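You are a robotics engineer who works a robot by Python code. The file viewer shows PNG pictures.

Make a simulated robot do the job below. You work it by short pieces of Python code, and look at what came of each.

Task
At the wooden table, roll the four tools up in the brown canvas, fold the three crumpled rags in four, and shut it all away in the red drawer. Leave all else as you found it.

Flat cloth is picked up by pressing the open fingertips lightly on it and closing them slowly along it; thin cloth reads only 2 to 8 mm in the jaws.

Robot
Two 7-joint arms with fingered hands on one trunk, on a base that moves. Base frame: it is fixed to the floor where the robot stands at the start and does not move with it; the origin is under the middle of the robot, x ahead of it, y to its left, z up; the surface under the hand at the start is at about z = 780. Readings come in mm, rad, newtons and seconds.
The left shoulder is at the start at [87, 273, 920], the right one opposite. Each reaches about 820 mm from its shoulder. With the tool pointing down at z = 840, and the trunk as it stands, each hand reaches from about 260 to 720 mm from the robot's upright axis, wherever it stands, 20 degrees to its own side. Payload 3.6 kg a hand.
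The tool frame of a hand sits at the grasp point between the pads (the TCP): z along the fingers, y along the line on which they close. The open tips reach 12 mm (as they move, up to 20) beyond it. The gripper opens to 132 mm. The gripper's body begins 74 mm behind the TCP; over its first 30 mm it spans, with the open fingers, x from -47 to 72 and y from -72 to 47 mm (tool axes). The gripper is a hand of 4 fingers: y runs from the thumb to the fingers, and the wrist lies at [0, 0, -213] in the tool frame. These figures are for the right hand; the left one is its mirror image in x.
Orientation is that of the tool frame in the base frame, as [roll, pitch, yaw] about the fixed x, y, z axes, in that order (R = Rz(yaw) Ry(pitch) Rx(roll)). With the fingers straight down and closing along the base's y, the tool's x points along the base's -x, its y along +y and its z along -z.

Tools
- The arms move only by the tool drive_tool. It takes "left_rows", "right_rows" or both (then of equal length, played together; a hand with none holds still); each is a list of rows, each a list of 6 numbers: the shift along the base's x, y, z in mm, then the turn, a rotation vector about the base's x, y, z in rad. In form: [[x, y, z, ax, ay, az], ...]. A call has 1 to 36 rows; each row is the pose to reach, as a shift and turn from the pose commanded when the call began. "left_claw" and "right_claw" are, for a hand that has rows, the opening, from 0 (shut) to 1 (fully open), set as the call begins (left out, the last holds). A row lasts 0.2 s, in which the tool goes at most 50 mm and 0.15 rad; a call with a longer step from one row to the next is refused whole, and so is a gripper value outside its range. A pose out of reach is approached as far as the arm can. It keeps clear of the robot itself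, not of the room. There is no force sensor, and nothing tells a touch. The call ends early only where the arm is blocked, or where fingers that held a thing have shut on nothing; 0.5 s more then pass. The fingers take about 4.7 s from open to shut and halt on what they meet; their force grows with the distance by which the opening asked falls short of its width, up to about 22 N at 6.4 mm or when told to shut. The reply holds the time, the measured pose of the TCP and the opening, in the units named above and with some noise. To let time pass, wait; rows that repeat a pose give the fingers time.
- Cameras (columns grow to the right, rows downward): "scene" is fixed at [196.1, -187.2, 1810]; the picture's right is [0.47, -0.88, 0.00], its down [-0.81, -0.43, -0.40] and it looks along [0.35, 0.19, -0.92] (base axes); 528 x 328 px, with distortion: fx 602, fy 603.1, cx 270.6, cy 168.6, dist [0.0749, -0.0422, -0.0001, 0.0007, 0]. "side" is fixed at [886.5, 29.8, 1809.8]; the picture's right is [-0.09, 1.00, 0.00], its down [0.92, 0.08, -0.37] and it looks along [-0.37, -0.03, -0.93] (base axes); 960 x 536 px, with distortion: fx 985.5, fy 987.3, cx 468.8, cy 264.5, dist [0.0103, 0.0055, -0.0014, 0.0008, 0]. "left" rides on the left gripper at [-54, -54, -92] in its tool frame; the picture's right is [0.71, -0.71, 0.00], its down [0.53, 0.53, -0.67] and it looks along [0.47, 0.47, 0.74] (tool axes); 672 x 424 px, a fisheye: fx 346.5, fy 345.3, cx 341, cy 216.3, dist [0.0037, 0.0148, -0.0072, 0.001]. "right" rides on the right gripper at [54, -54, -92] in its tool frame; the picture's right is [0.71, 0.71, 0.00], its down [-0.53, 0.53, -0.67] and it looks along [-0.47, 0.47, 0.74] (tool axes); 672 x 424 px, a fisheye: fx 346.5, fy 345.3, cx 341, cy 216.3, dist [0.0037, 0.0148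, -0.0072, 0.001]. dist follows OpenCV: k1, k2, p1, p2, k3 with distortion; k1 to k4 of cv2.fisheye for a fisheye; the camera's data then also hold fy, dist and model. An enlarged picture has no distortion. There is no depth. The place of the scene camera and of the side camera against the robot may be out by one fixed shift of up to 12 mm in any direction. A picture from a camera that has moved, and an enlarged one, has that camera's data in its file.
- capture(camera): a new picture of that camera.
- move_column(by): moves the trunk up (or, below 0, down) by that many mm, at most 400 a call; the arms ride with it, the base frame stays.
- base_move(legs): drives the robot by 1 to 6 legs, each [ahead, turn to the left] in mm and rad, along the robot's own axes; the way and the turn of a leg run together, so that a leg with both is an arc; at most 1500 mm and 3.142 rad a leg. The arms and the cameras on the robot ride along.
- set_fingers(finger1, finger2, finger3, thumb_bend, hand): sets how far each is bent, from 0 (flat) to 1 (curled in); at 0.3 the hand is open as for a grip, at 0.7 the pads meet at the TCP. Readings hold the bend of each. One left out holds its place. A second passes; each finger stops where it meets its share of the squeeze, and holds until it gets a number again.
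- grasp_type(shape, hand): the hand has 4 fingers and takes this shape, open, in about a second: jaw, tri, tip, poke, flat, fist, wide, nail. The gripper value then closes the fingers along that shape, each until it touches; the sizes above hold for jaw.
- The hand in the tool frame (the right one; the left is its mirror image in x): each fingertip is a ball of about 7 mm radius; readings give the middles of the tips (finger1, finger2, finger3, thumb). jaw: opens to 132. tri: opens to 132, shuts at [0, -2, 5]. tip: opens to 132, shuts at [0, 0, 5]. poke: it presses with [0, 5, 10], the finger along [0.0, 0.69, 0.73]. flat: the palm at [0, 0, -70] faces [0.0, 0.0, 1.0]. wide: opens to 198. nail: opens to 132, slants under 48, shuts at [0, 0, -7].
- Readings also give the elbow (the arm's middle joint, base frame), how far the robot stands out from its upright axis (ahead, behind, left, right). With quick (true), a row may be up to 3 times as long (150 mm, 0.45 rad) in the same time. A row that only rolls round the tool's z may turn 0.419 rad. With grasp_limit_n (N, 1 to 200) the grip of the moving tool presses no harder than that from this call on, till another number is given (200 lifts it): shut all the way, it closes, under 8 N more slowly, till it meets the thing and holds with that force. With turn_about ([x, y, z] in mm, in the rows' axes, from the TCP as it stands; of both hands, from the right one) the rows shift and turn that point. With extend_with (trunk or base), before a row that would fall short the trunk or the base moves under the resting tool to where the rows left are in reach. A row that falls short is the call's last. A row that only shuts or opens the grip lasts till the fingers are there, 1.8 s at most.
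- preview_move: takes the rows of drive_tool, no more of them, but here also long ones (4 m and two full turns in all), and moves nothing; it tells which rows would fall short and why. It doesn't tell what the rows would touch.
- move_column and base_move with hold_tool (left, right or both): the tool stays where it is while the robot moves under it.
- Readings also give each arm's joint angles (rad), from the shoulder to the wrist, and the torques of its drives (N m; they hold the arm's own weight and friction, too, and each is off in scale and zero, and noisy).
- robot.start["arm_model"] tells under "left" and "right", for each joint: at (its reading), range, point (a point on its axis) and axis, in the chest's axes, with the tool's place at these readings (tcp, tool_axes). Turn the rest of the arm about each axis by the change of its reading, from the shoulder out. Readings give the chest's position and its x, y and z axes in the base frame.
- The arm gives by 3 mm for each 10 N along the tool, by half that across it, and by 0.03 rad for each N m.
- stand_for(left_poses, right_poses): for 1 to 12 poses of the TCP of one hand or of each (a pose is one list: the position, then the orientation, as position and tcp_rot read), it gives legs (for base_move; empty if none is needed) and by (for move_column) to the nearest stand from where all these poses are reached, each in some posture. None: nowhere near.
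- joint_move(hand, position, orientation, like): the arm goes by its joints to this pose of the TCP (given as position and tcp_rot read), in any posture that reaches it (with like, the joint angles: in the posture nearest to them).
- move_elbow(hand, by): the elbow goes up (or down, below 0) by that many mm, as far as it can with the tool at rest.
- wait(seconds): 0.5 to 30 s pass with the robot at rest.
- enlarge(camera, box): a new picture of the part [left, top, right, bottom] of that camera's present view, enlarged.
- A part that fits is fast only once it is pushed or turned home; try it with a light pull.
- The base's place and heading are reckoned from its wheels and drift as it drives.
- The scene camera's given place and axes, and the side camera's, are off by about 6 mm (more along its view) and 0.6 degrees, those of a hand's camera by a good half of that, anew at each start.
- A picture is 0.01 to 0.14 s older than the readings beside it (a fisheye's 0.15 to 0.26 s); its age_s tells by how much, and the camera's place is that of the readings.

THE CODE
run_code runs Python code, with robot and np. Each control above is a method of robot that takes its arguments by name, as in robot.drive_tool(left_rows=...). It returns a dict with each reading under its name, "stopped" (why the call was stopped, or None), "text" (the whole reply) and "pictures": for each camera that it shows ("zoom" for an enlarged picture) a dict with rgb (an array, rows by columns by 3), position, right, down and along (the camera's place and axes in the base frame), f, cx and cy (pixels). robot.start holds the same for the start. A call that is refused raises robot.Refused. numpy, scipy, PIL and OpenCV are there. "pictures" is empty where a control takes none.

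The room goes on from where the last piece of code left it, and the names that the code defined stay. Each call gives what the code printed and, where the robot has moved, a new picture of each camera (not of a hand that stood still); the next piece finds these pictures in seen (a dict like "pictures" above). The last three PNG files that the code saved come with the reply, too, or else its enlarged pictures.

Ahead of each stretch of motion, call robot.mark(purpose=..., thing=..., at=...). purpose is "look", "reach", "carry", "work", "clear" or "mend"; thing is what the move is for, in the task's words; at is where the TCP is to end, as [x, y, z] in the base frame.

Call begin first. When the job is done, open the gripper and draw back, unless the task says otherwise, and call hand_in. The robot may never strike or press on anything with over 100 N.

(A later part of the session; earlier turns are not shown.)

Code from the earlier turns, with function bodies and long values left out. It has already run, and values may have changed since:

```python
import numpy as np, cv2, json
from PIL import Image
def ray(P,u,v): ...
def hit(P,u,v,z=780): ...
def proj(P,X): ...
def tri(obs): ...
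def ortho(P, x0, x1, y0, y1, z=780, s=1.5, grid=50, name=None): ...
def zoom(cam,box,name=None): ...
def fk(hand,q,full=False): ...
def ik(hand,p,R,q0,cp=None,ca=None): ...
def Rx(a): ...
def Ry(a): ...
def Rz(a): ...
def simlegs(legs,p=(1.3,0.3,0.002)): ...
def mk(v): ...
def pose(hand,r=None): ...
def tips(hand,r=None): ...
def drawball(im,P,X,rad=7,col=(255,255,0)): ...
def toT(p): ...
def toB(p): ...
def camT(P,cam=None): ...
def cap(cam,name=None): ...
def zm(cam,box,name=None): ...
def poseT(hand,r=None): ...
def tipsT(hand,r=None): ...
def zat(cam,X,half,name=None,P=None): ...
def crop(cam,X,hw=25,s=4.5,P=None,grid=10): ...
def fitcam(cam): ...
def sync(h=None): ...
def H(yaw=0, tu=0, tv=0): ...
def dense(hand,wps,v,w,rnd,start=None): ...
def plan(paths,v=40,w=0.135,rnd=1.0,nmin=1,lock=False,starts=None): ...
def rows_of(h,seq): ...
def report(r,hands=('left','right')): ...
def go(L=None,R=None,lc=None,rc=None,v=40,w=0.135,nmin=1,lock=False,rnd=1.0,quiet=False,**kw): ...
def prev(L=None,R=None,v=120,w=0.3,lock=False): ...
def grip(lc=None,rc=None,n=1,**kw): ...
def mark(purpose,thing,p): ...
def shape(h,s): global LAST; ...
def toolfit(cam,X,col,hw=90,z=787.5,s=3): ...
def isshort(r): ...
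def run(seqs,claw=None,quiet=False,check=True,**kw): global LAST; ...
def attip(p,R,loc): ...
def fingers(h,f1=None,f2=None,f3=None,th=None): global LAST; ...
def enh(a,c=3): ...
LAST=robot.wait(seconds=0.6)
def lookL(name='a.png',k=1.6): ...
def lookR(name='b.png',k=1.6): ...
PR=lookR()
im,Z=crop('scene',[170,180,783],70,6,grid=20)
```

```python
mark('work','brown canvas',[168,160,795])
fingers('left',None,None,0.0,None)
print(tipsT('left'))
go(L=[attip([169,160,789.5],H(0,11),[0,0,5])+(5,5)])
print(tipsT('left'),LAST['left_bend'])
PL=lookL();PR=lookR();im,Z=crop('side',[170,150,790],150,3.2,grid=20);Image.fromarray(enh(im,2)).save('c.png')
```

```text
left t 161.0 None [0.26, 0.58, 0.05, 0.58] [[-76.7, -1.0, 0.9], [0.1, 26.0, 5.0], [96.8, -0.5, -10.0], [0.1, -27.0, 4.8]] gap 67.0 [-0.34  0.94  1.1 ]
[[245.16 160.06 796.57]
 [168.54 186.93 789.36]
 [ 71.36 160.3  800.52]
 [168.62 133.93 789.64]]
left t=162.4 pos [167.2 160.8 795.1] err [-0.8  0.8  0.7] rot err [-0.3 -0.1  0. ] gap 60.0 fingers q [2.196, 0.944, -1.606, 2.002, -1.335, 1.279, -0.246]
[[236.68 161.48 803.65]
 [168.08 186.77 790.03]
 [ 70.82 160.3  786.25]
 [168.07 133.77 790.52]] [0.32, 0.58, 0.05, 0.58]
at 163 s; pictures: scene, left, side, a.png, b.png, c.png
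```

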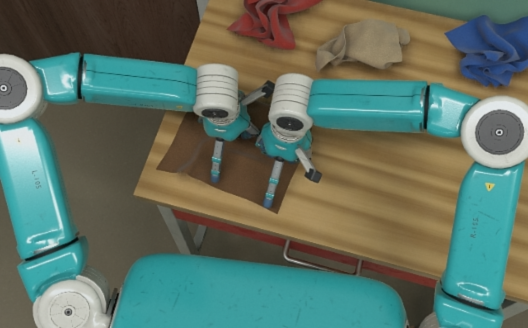

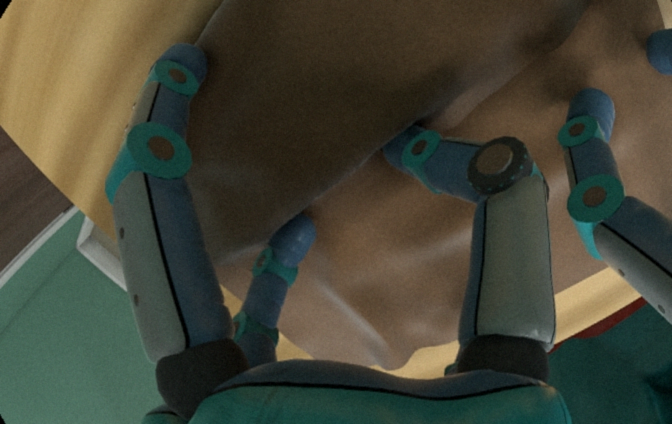

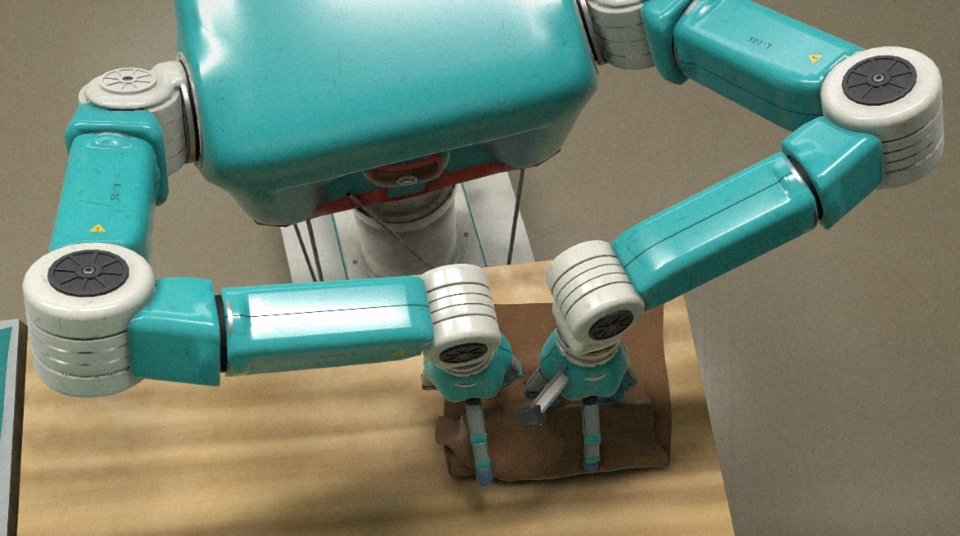

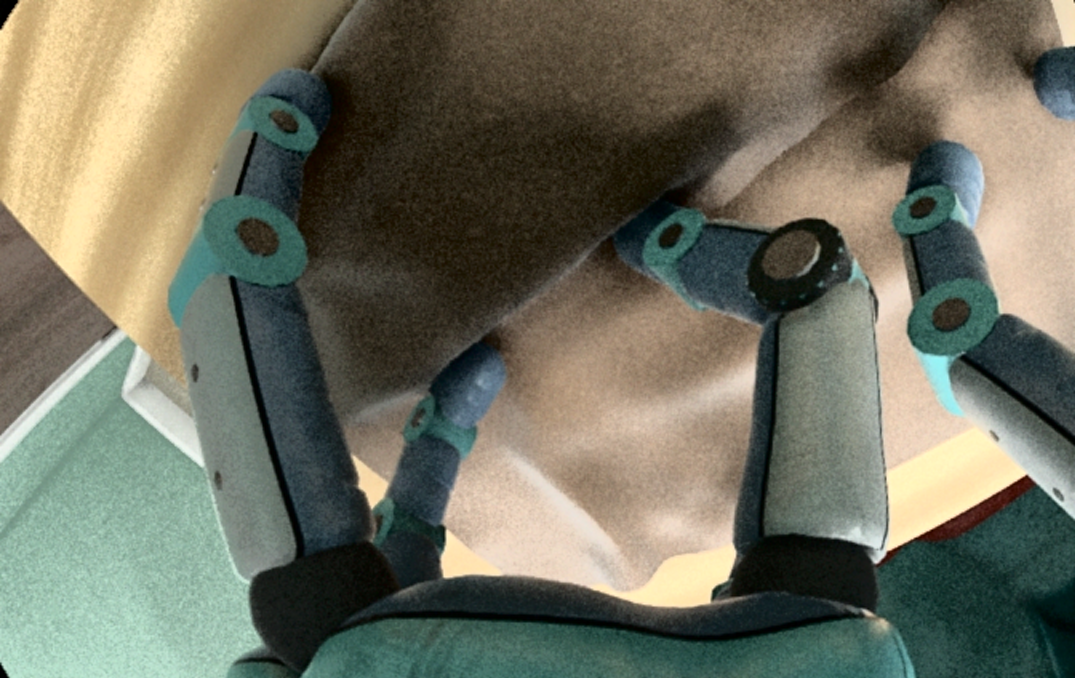

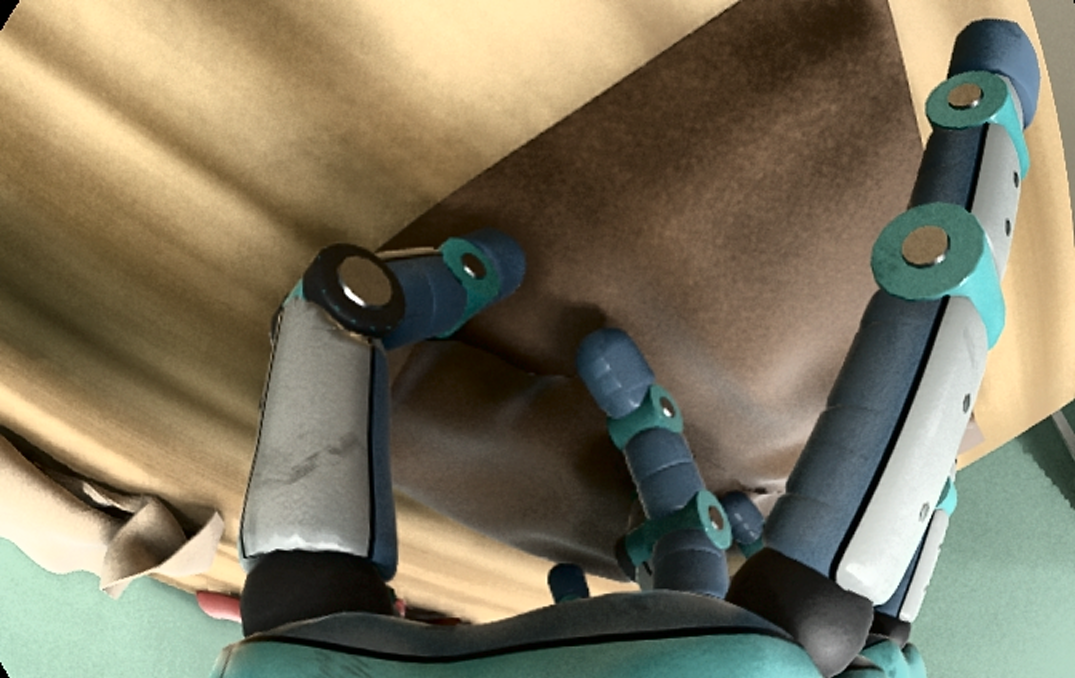

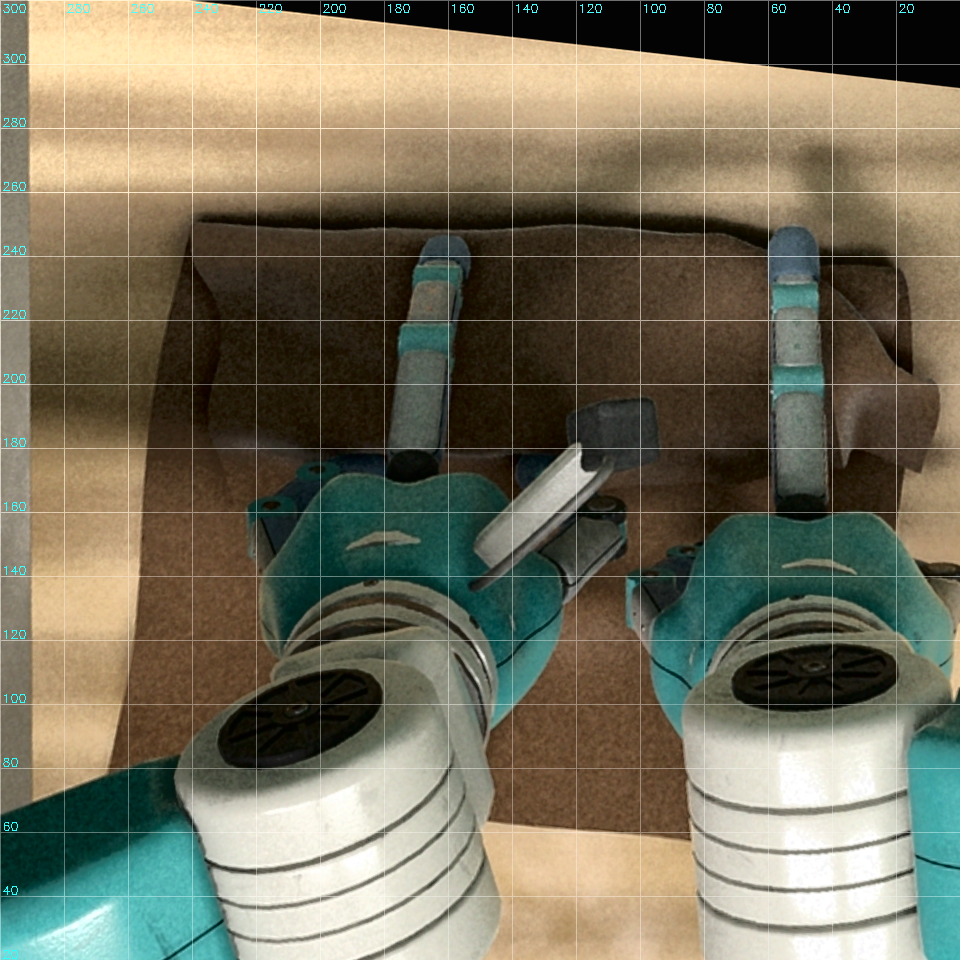

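```python
mark('work','brown canvas',[228,160,794])
go(L=[attip([229,160,789.0],H(0,9.5),[0,0,5])+(9,)],R=[((206,52,803),H(0,2,4),9)])
print(tipsT('left'),LAST['left_bend'])
PL=lookL();PR=lookR();im,Z=crop('side',[215,150,790],150,3.2,grid=20);Image.fromarray(enh(im,2)).save('c.png')
```

```text
left t=164.5 pos [227.4 161.  794.9] err [-0.7  1.   1. ] rot err [ 0.1 -0.1  0.1] gap 60.8 fingers q [2.155, 0.846, -1.625, 1.724, -1.299, 1.309, -0.443]
right t=164.5 pos [205.8  52.  801.9] err [-0.2  0.  -1.1] rot err [-0.  -0.   0.2] gap 89.6 fingers q [2.25, 0.649, -1.66, 1.599, 2.059, -1.276, -0.112]
[[298.41 160.3  801.59]
 [228.12 186.99 789.99]
 [130.83 160.41 788.65]
 [228.19 133.99 790.11]] [0.31, 0.58, 0.05, 0.58]
at 165 s; pictures: scene, right, left, side, a.png, b.png, c.png
```

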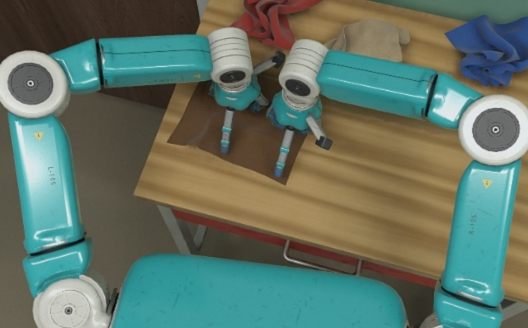

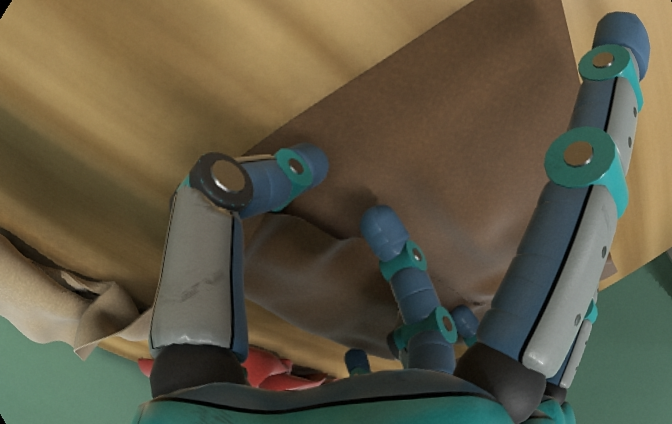

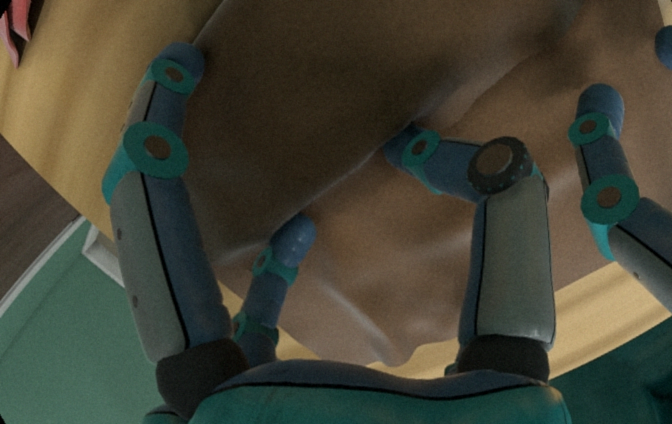

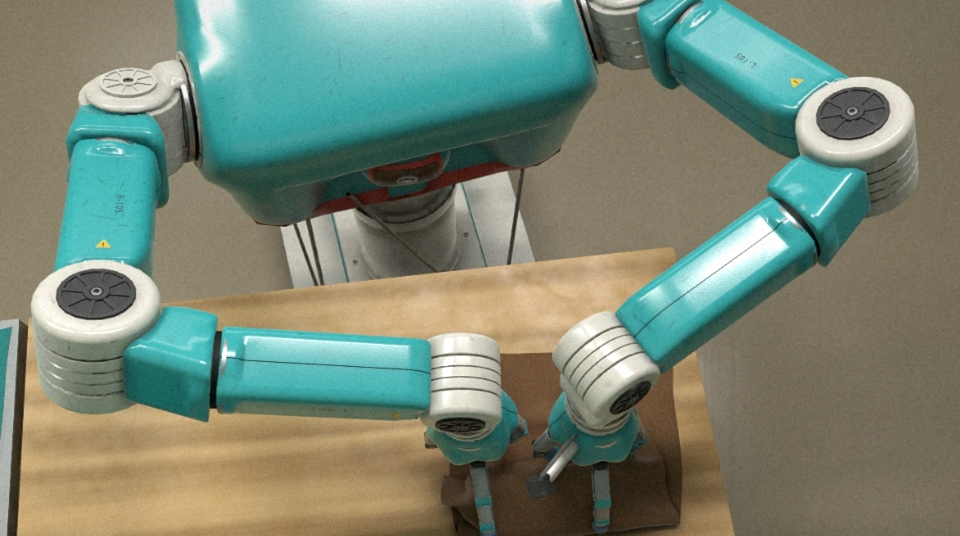

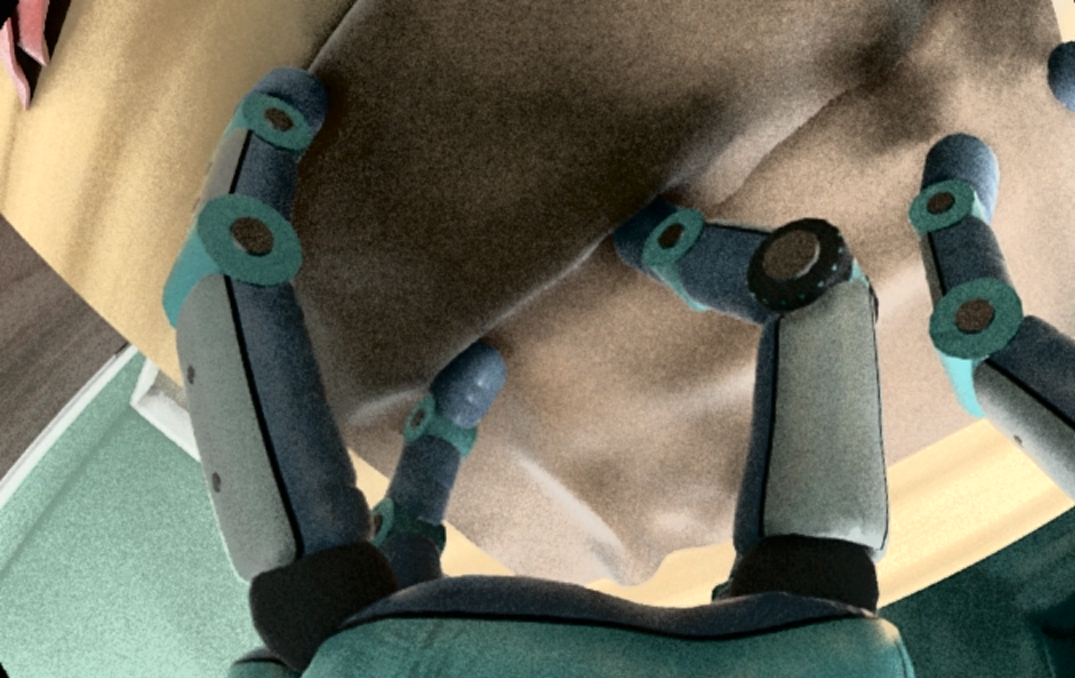

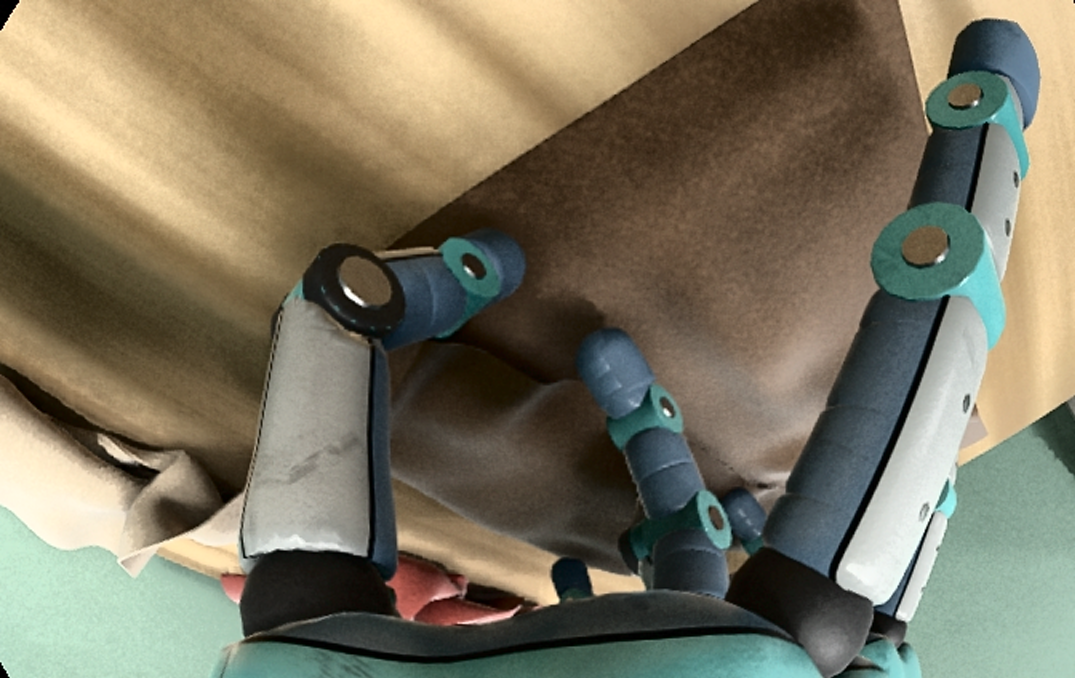

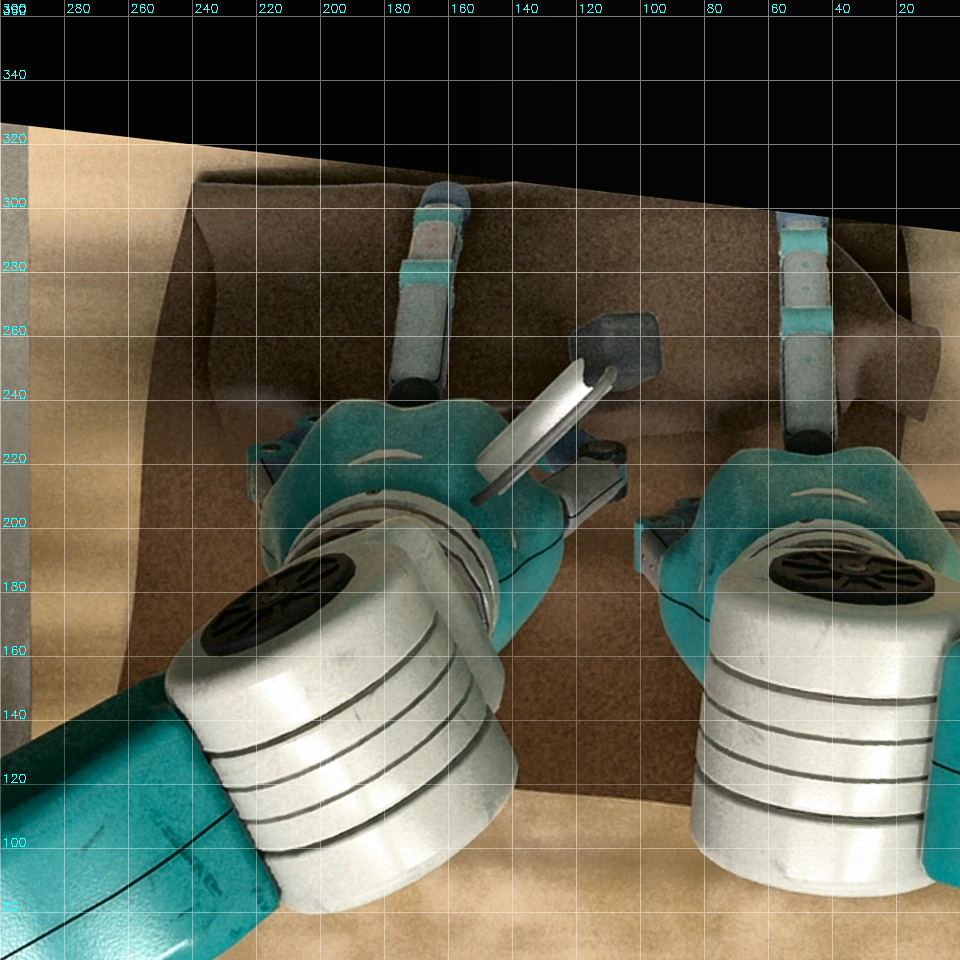

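```python
mark('work','brown canvas',[212,160,792])
fingers('left',0.0,None,None,None)
go(L=[attip([225,160,793],H(0,8),[0,0,5])+(4,),attip([212,164,799],H(0,0),[0,0,5])+(8,)],R=[((200,46,803),H(0,2,4),9)])
fingers('left',None,None,0.58,None)
print(tipsT('left'),LAST['left_bend'])
PL=lookL();PR=lookR();im,Z=crop('scene',[205,150,783],140,3.4,grid=20);Image.fromarray(enh(im,2)).save('c.png')
```

```text
left t 165.6 None [0.06, 0.58, 0.05, 0.58] [[-95.1, 0.2, -10.3], [0.1, 26.0, 5.0], [96.3, -0.4, -9.9], [0.1, -27.0, 4.8]] gap 86.2 [-0.86  0.9  -0.53]
left t=166.9 pos [211.4 164.6 803.8] err [-0.6  0.6 -0.2] rot err [-0.2 -0.2  0.1] gap 87.6 fingers q [2.142, 0.831, -1.592, 1.632, -1.143, 1.433, -0.536]
right t=166.9 pos [199.6  45.8 802.1] err [-0.4 -0.2 -0.9] rot err [-0.  -0.   0.2] gap 89.6 fingers q [2.255, 0.672, -1.658, 1.644, 2.054, -1.269, -0.089]
left t 168.1 None [0.03, 0.58, 0.37, 0.58] [[-98.8, -0.1, -10.8], [0.1, 26.0, 5.0], [60.8, 0.4, 7.7], [0.1, -27.0, 4.8]] gap 87.6 [-0.34  0.69 -0.2 ]
[[310.41 164.98 815.09]
 [211.49 190.67 798.71]
 [150.9  164.84 795.79]
 [211.68 137.67 799.1 ]] [0.03, 0.58, 0.37, 0.58]
at 168 s; pictures: scene, right, left, side, a.png, b.png, c.png
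```

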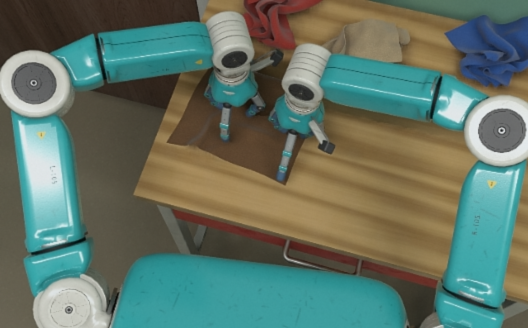

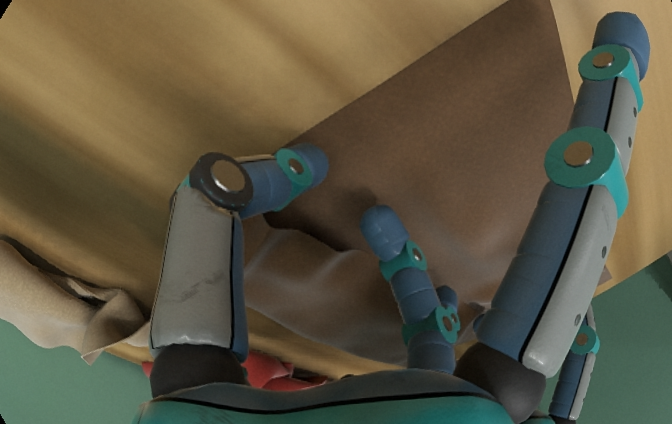

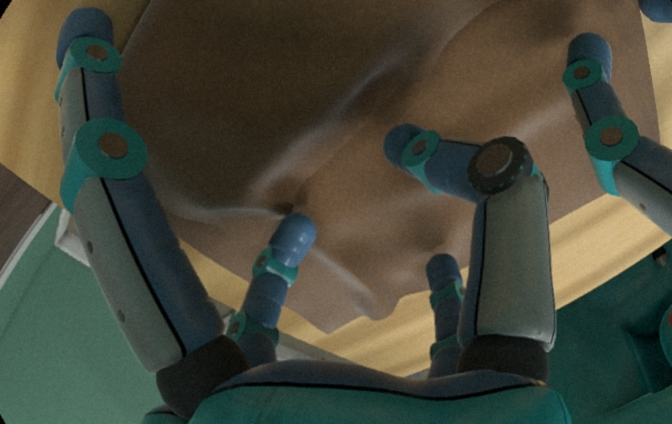

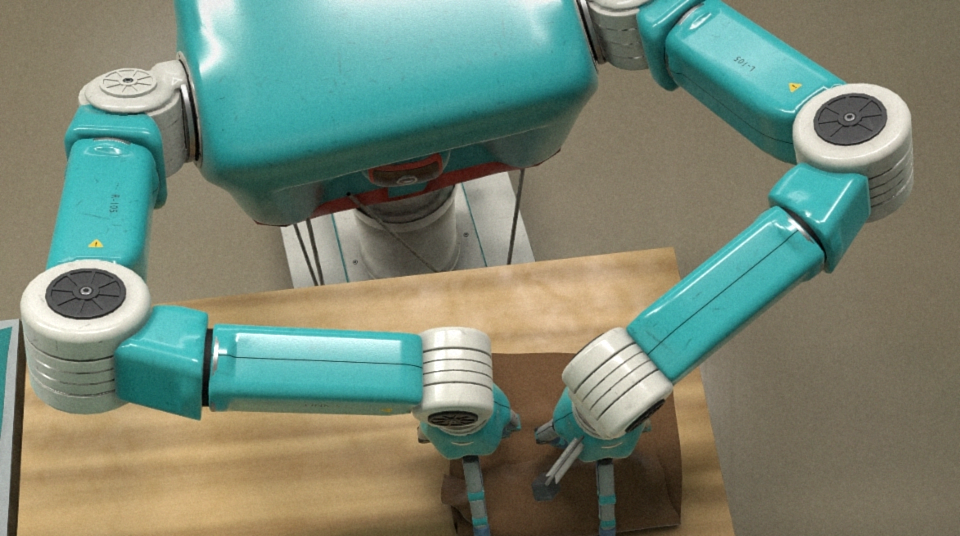

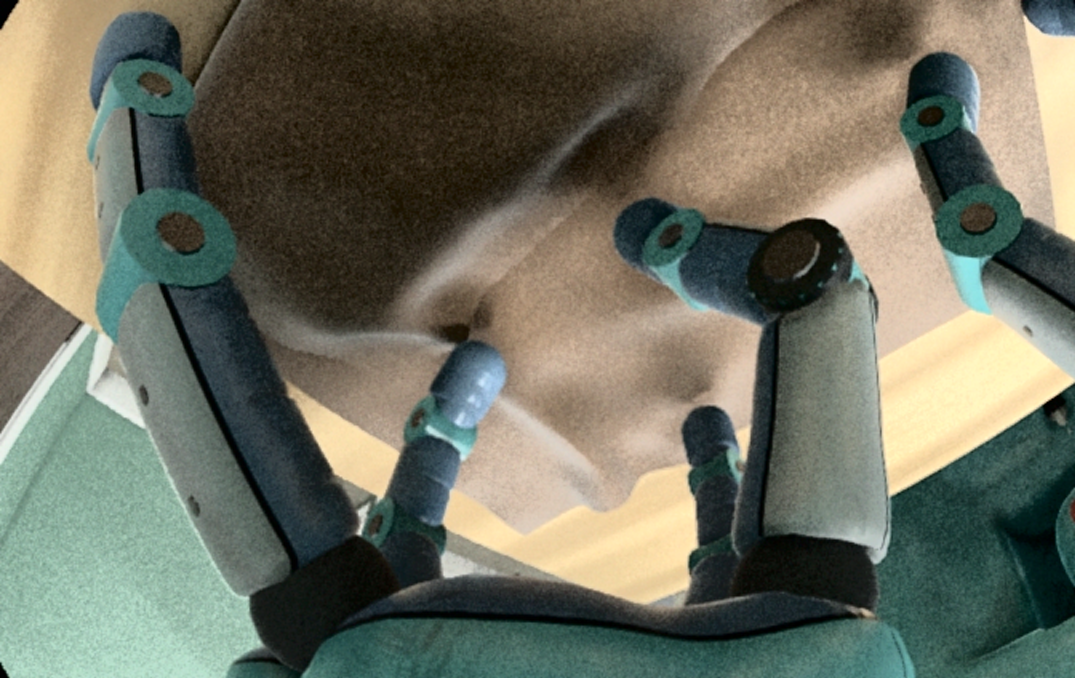

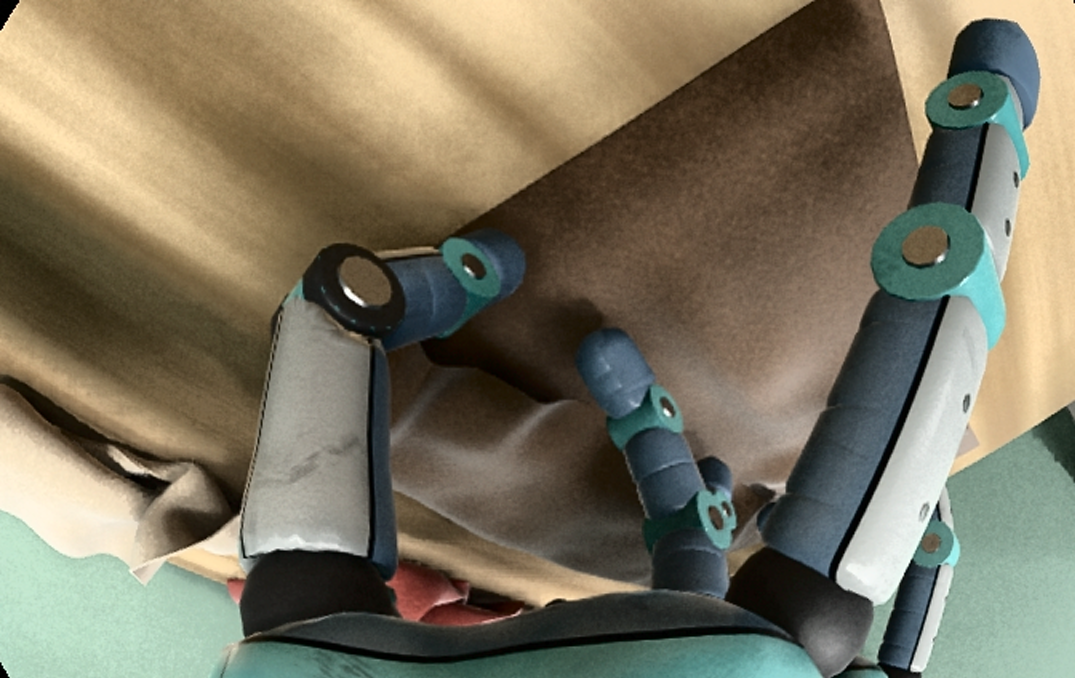

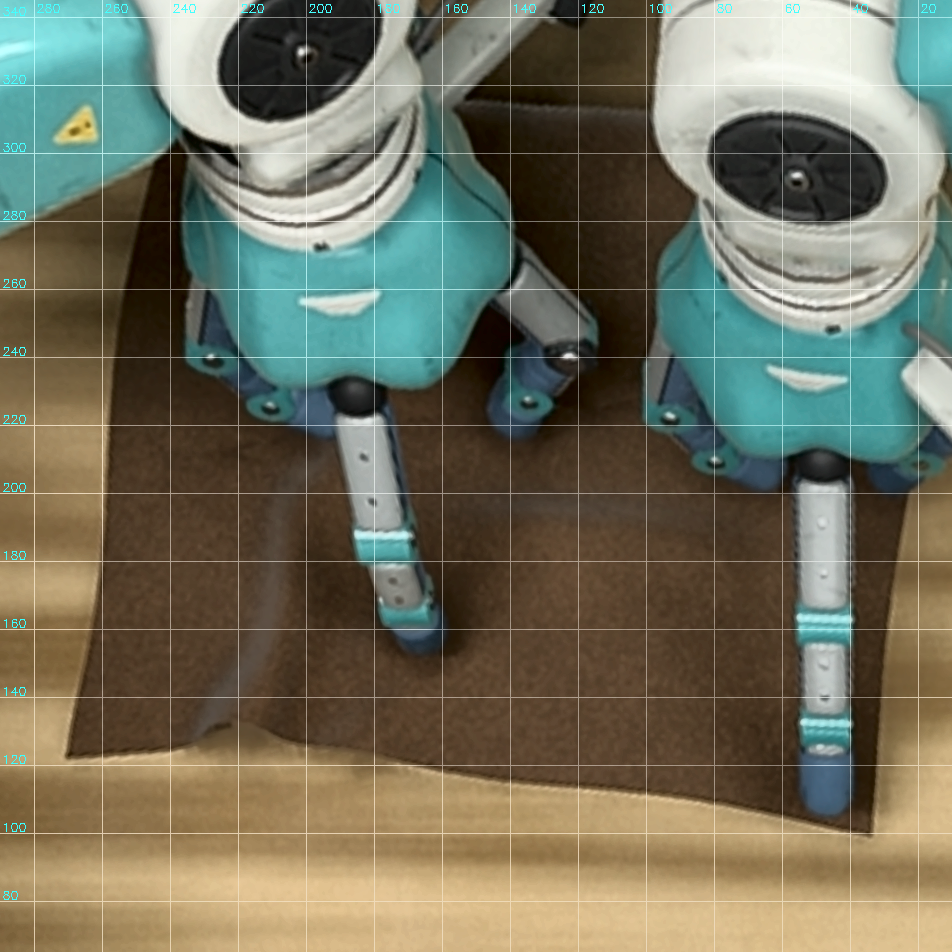

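```python
im,Z=crop('left',[215,165,782],65,7,grid=10);Image.fromarray(enh(im,3)).save('a.png')
im,Z=crop('right',[230,90,783],75,6,grid=10);Image.fromarray(enh(im,3)).save('b.png')
im,Z=crop('side',[230,130,783],125,4,grid=20);Image.fromarray(enh(im,4)).save('c.png')
```

```text
at 168 s; pictures: a.png, b.png, c.png
```

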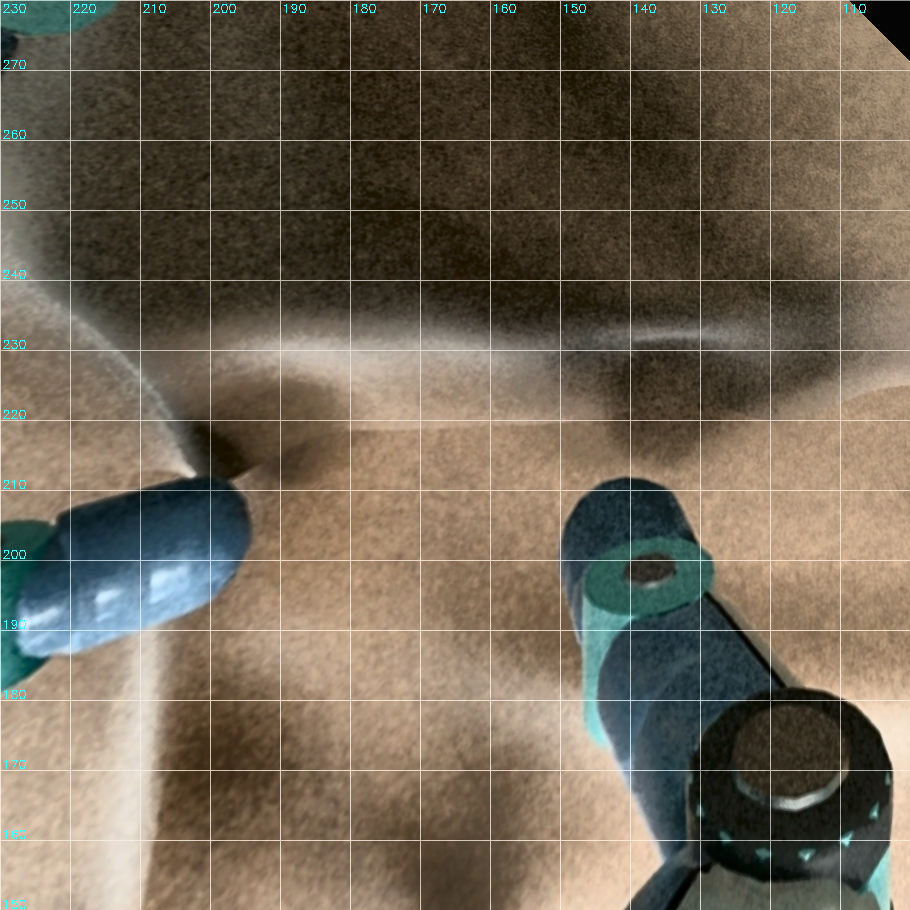

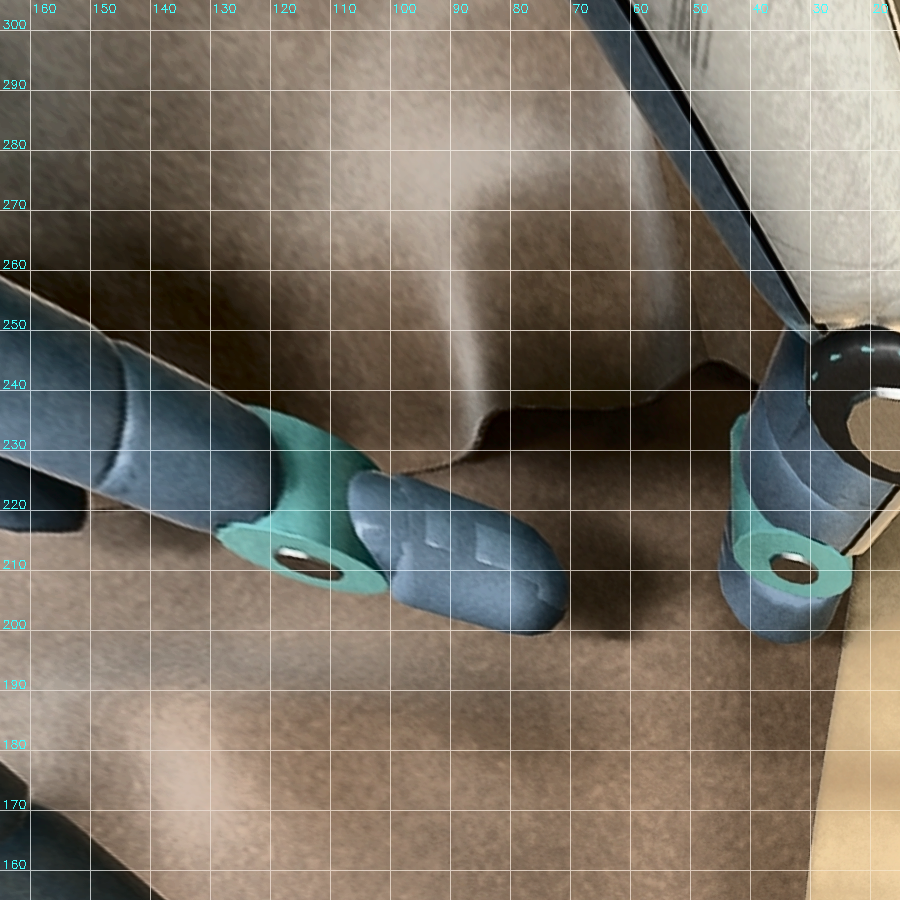

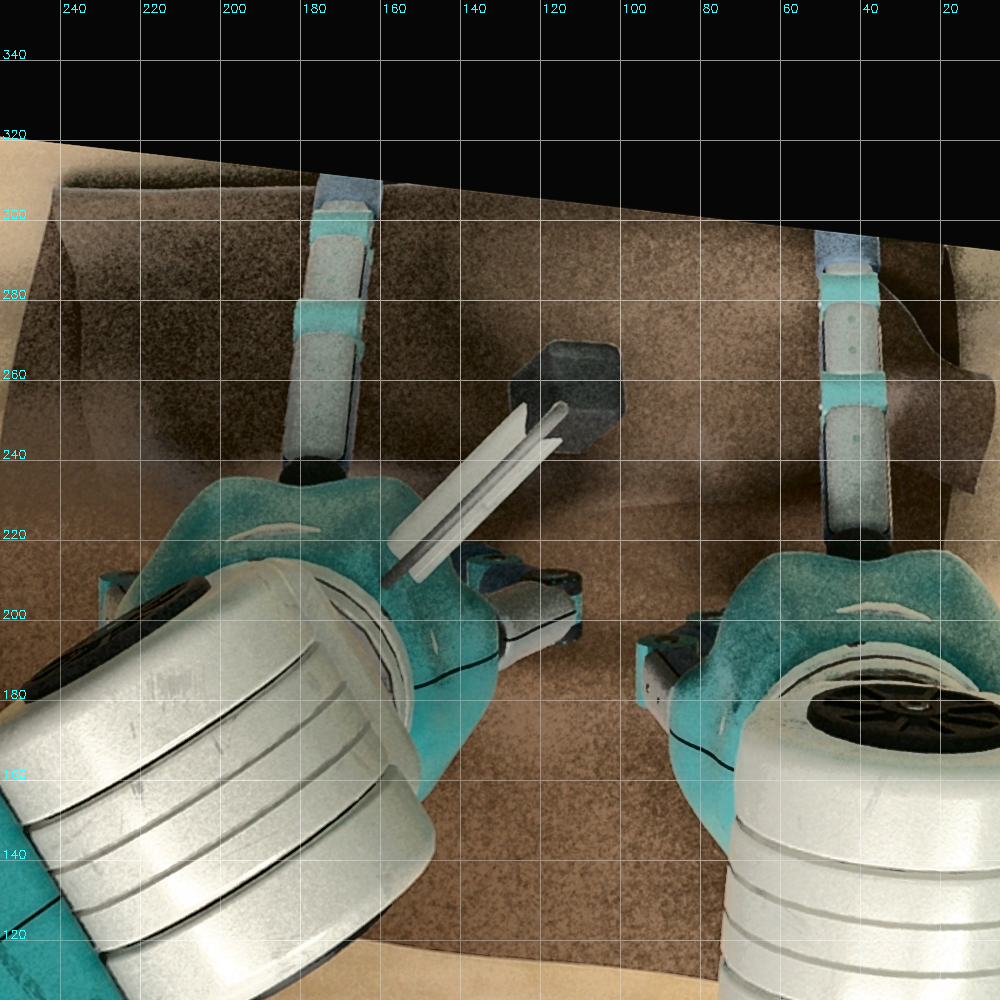

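```python
go(L=[attip([212,158,791],H(0,1),[0,0,5])+(6,),attip([212,158,786.5],H(0,3.7),[0,0,5])+(3,)],R=[((215,44,798),H(0,2,2),6)])
print(tipsT('left'),LAST['left_bend'],tipsT('right'))
fingers('left',None,None,0.45,None)
print(tipsT('left'))
PL=lookL();PR=lookR();im,Z=crop('left',[215,160,782],65,7,grid=10);Image.fromarray(enh(im,3)).save('c.png')
```

```text
left t=169.5 pos [211.2 158.9 792.5] err [-0.5  0.9  1. ] rot err [-0.   0.2 -0. ] gap 87.6 fingers q [2.138, 0.833, -1.604, 1.695, -1.21, 1.372, -0.476]
right t=169.5 pos [214.6  44.1 797.1] err [-0.4  0.1 -0.9] rot err [0.1 0.2 0.1] gap 89.6 fingers q [2.236, 0.644, -1.667, 1.571, 2.053, -1.309, -0.136]
[[309.12 158.73 809.3 ]
 [211.38 184.86 787.49]
 [183.22 158.68 785.78]
 [211.34 131.86 787.72]] [0.03, 0.58, 0.57, 0.58] [[112.96  43.96 808.26]
 [214.54  62.99 790.78]
 [314.68  43.91 813.81]
 [214.91  26.08 790.44]]
left t 170.4 None [0.03, 0.58, 0.49, 0.58] [[-98.8, -0.1, -10.8], [0.1, 26.0, 5.0], [41.1, 0.1, 4.8], [0.1, -27.0, 4.8]] gap 87.6 [0.19 0.82 1.91]
[[309.82 158.69 810.2 ]
 [212.08 184.82 788.39]
 [171.13 158.94 786.1 ]
 [212.05 131.82 788.62]]
at 171 s; pictures: scene, right, left, side, a.png, b.png, c.png
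```

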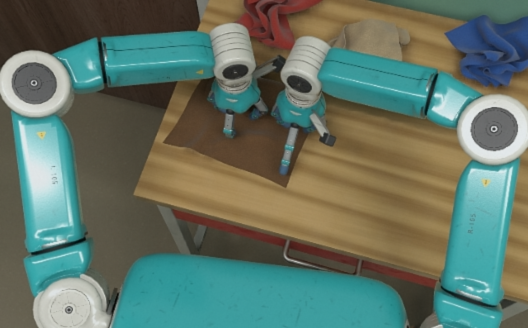

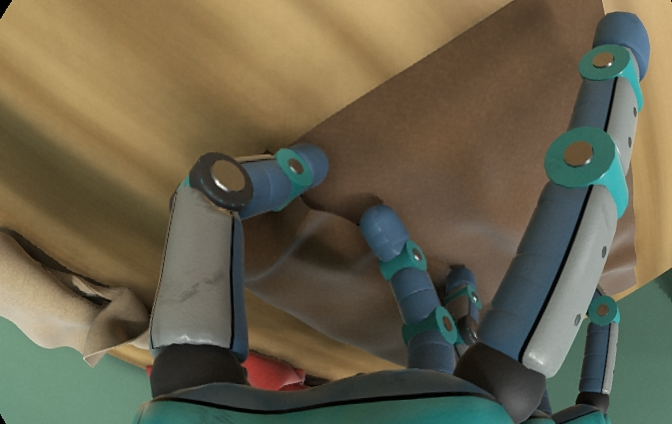

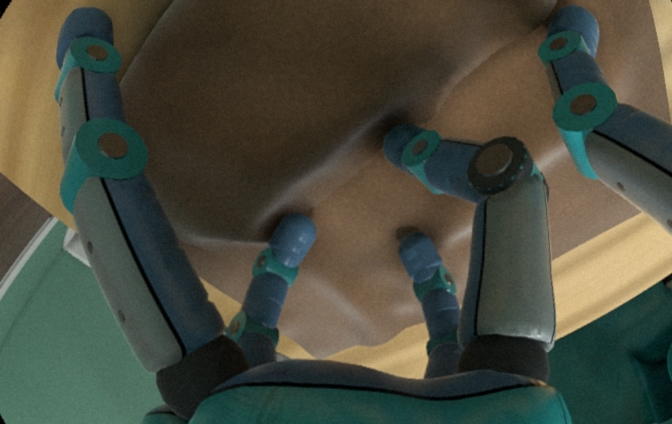

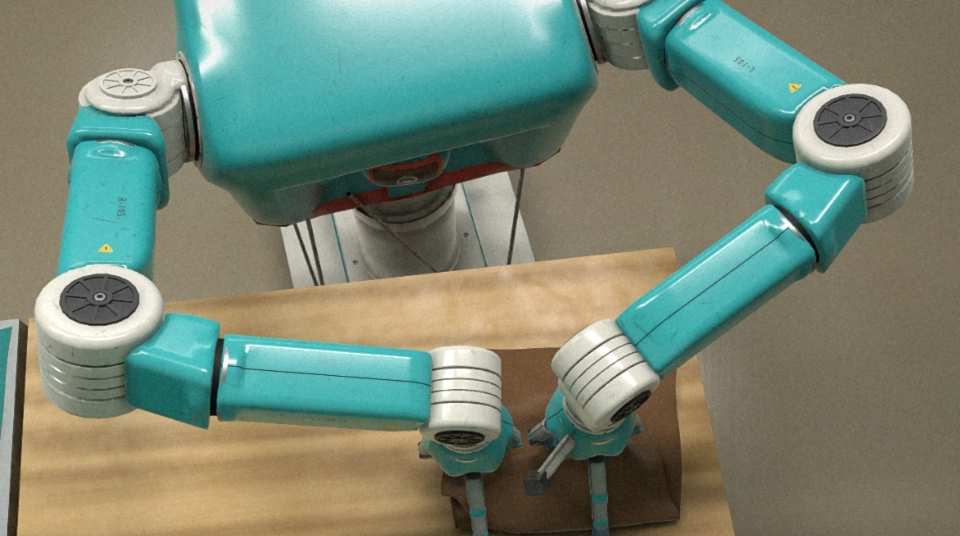

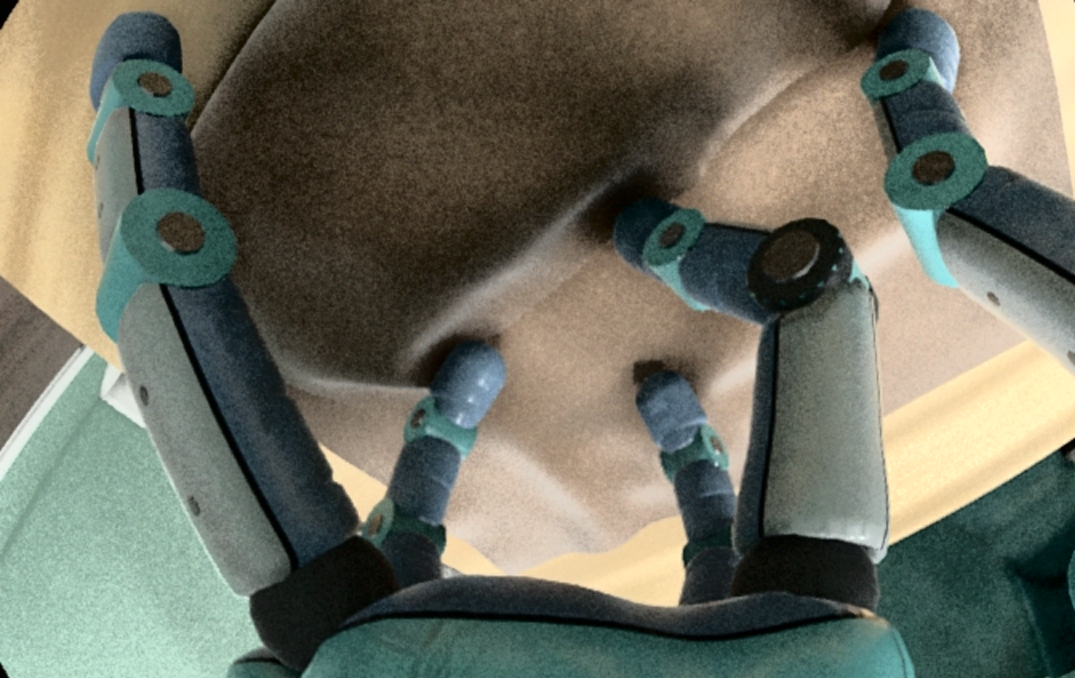

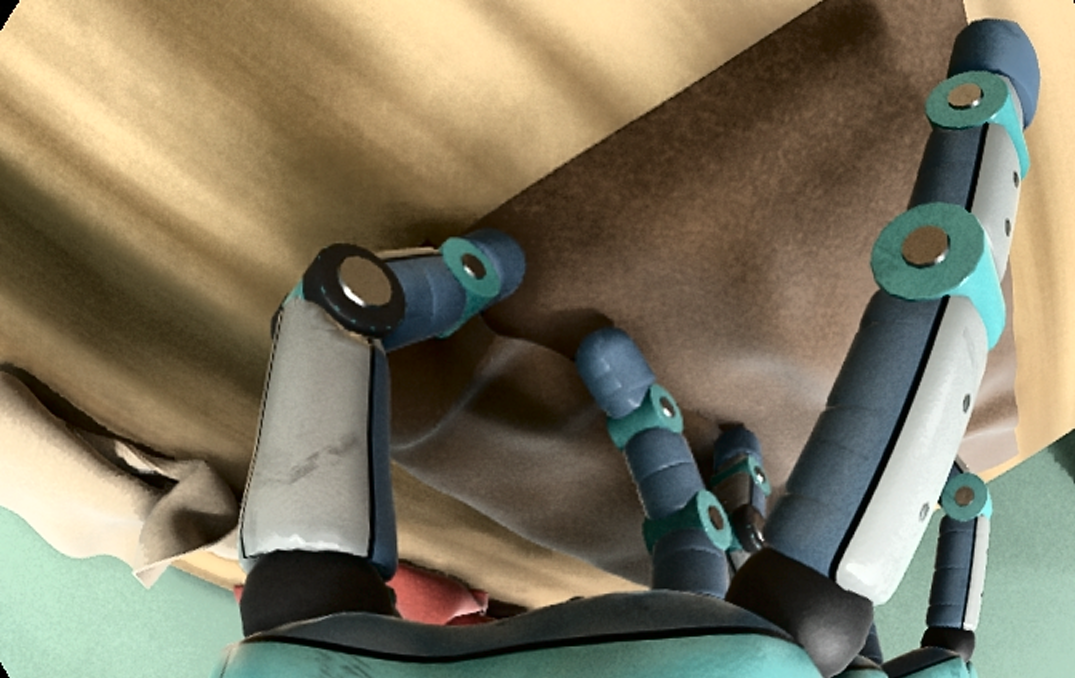

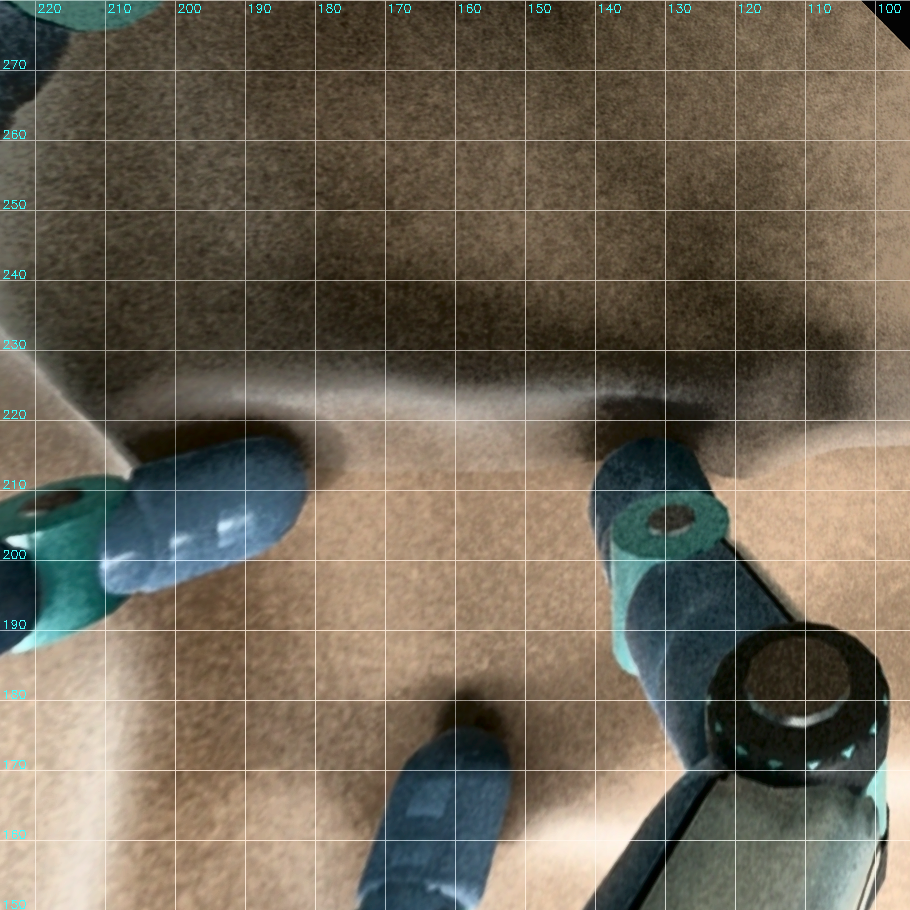

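```python
go(L=[attip([211,158,790],H(0,-2),[0,0,5])+(3,),attip([202,156,789.5],H(0,-4),[0,0,5])+(5,),attip([202,156,786.0],H(0,-4),[0,0,5])+(3,)],rnd=0.5)
print(tipsT('left'),LAST['left_bend'])
go(L=[attip([221,156,786.0],H(0,-4),[0,0,5])+(3,)],R=[((228,44,797.5),H(0,2,2),3)])
print(tipsT('left'),LAST['left_bend'])
PL=lookL();PR=lookR();im,Z=crop('left',[215,160,781],65,7,grid=10);Image.fromarray(enh(im,3)).save('c.png')
```

```text
left t=172.0 pos [201.8 156.8 791.2] err [-0.5  0.8  0.2] rot err [-0.2  0.1 -0. ] gap 87.6 fingers q [2.112, 0.796, -1.587, 1.606, -1.105, 1.459, -0.539]
[[301.17 156.73 794.86]
 [201.39 182.81 786.13]
 [154.63 156.93 788.49]
 [201.4  129.81 786.52]] [0.03, 0.58, 0.45, 0.58]
left t=173.9 pos [220.5 157.2 791.2] err [-0.8  1.2  0.2] rot err [-0.3  0.1 -0. ] gap 87.6 fingers q [2.1, 0.759, -1.585, 1.513, -1.11, 1.48, -0.593]
right t=173.9 pos [227.8  44.5 796.5] err [-0.2  0.5 -1. ] rot err [0.1 0.2 0.1] gap 89.6 fingers q [2.22, 0.634, -1.665, 1.518, 2.047, -1.325, -0.175]
[[319.84 157.14 794.86]
 [220.06 183.19 786.08]
 [173.3  157.3  788.49]
 [220.08 130.19 786.57]] [0.03, 0.58, 0.45, 0.58]
at 174 s; pictures: scene, right, left, side, a.png, b.png, c.png
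```

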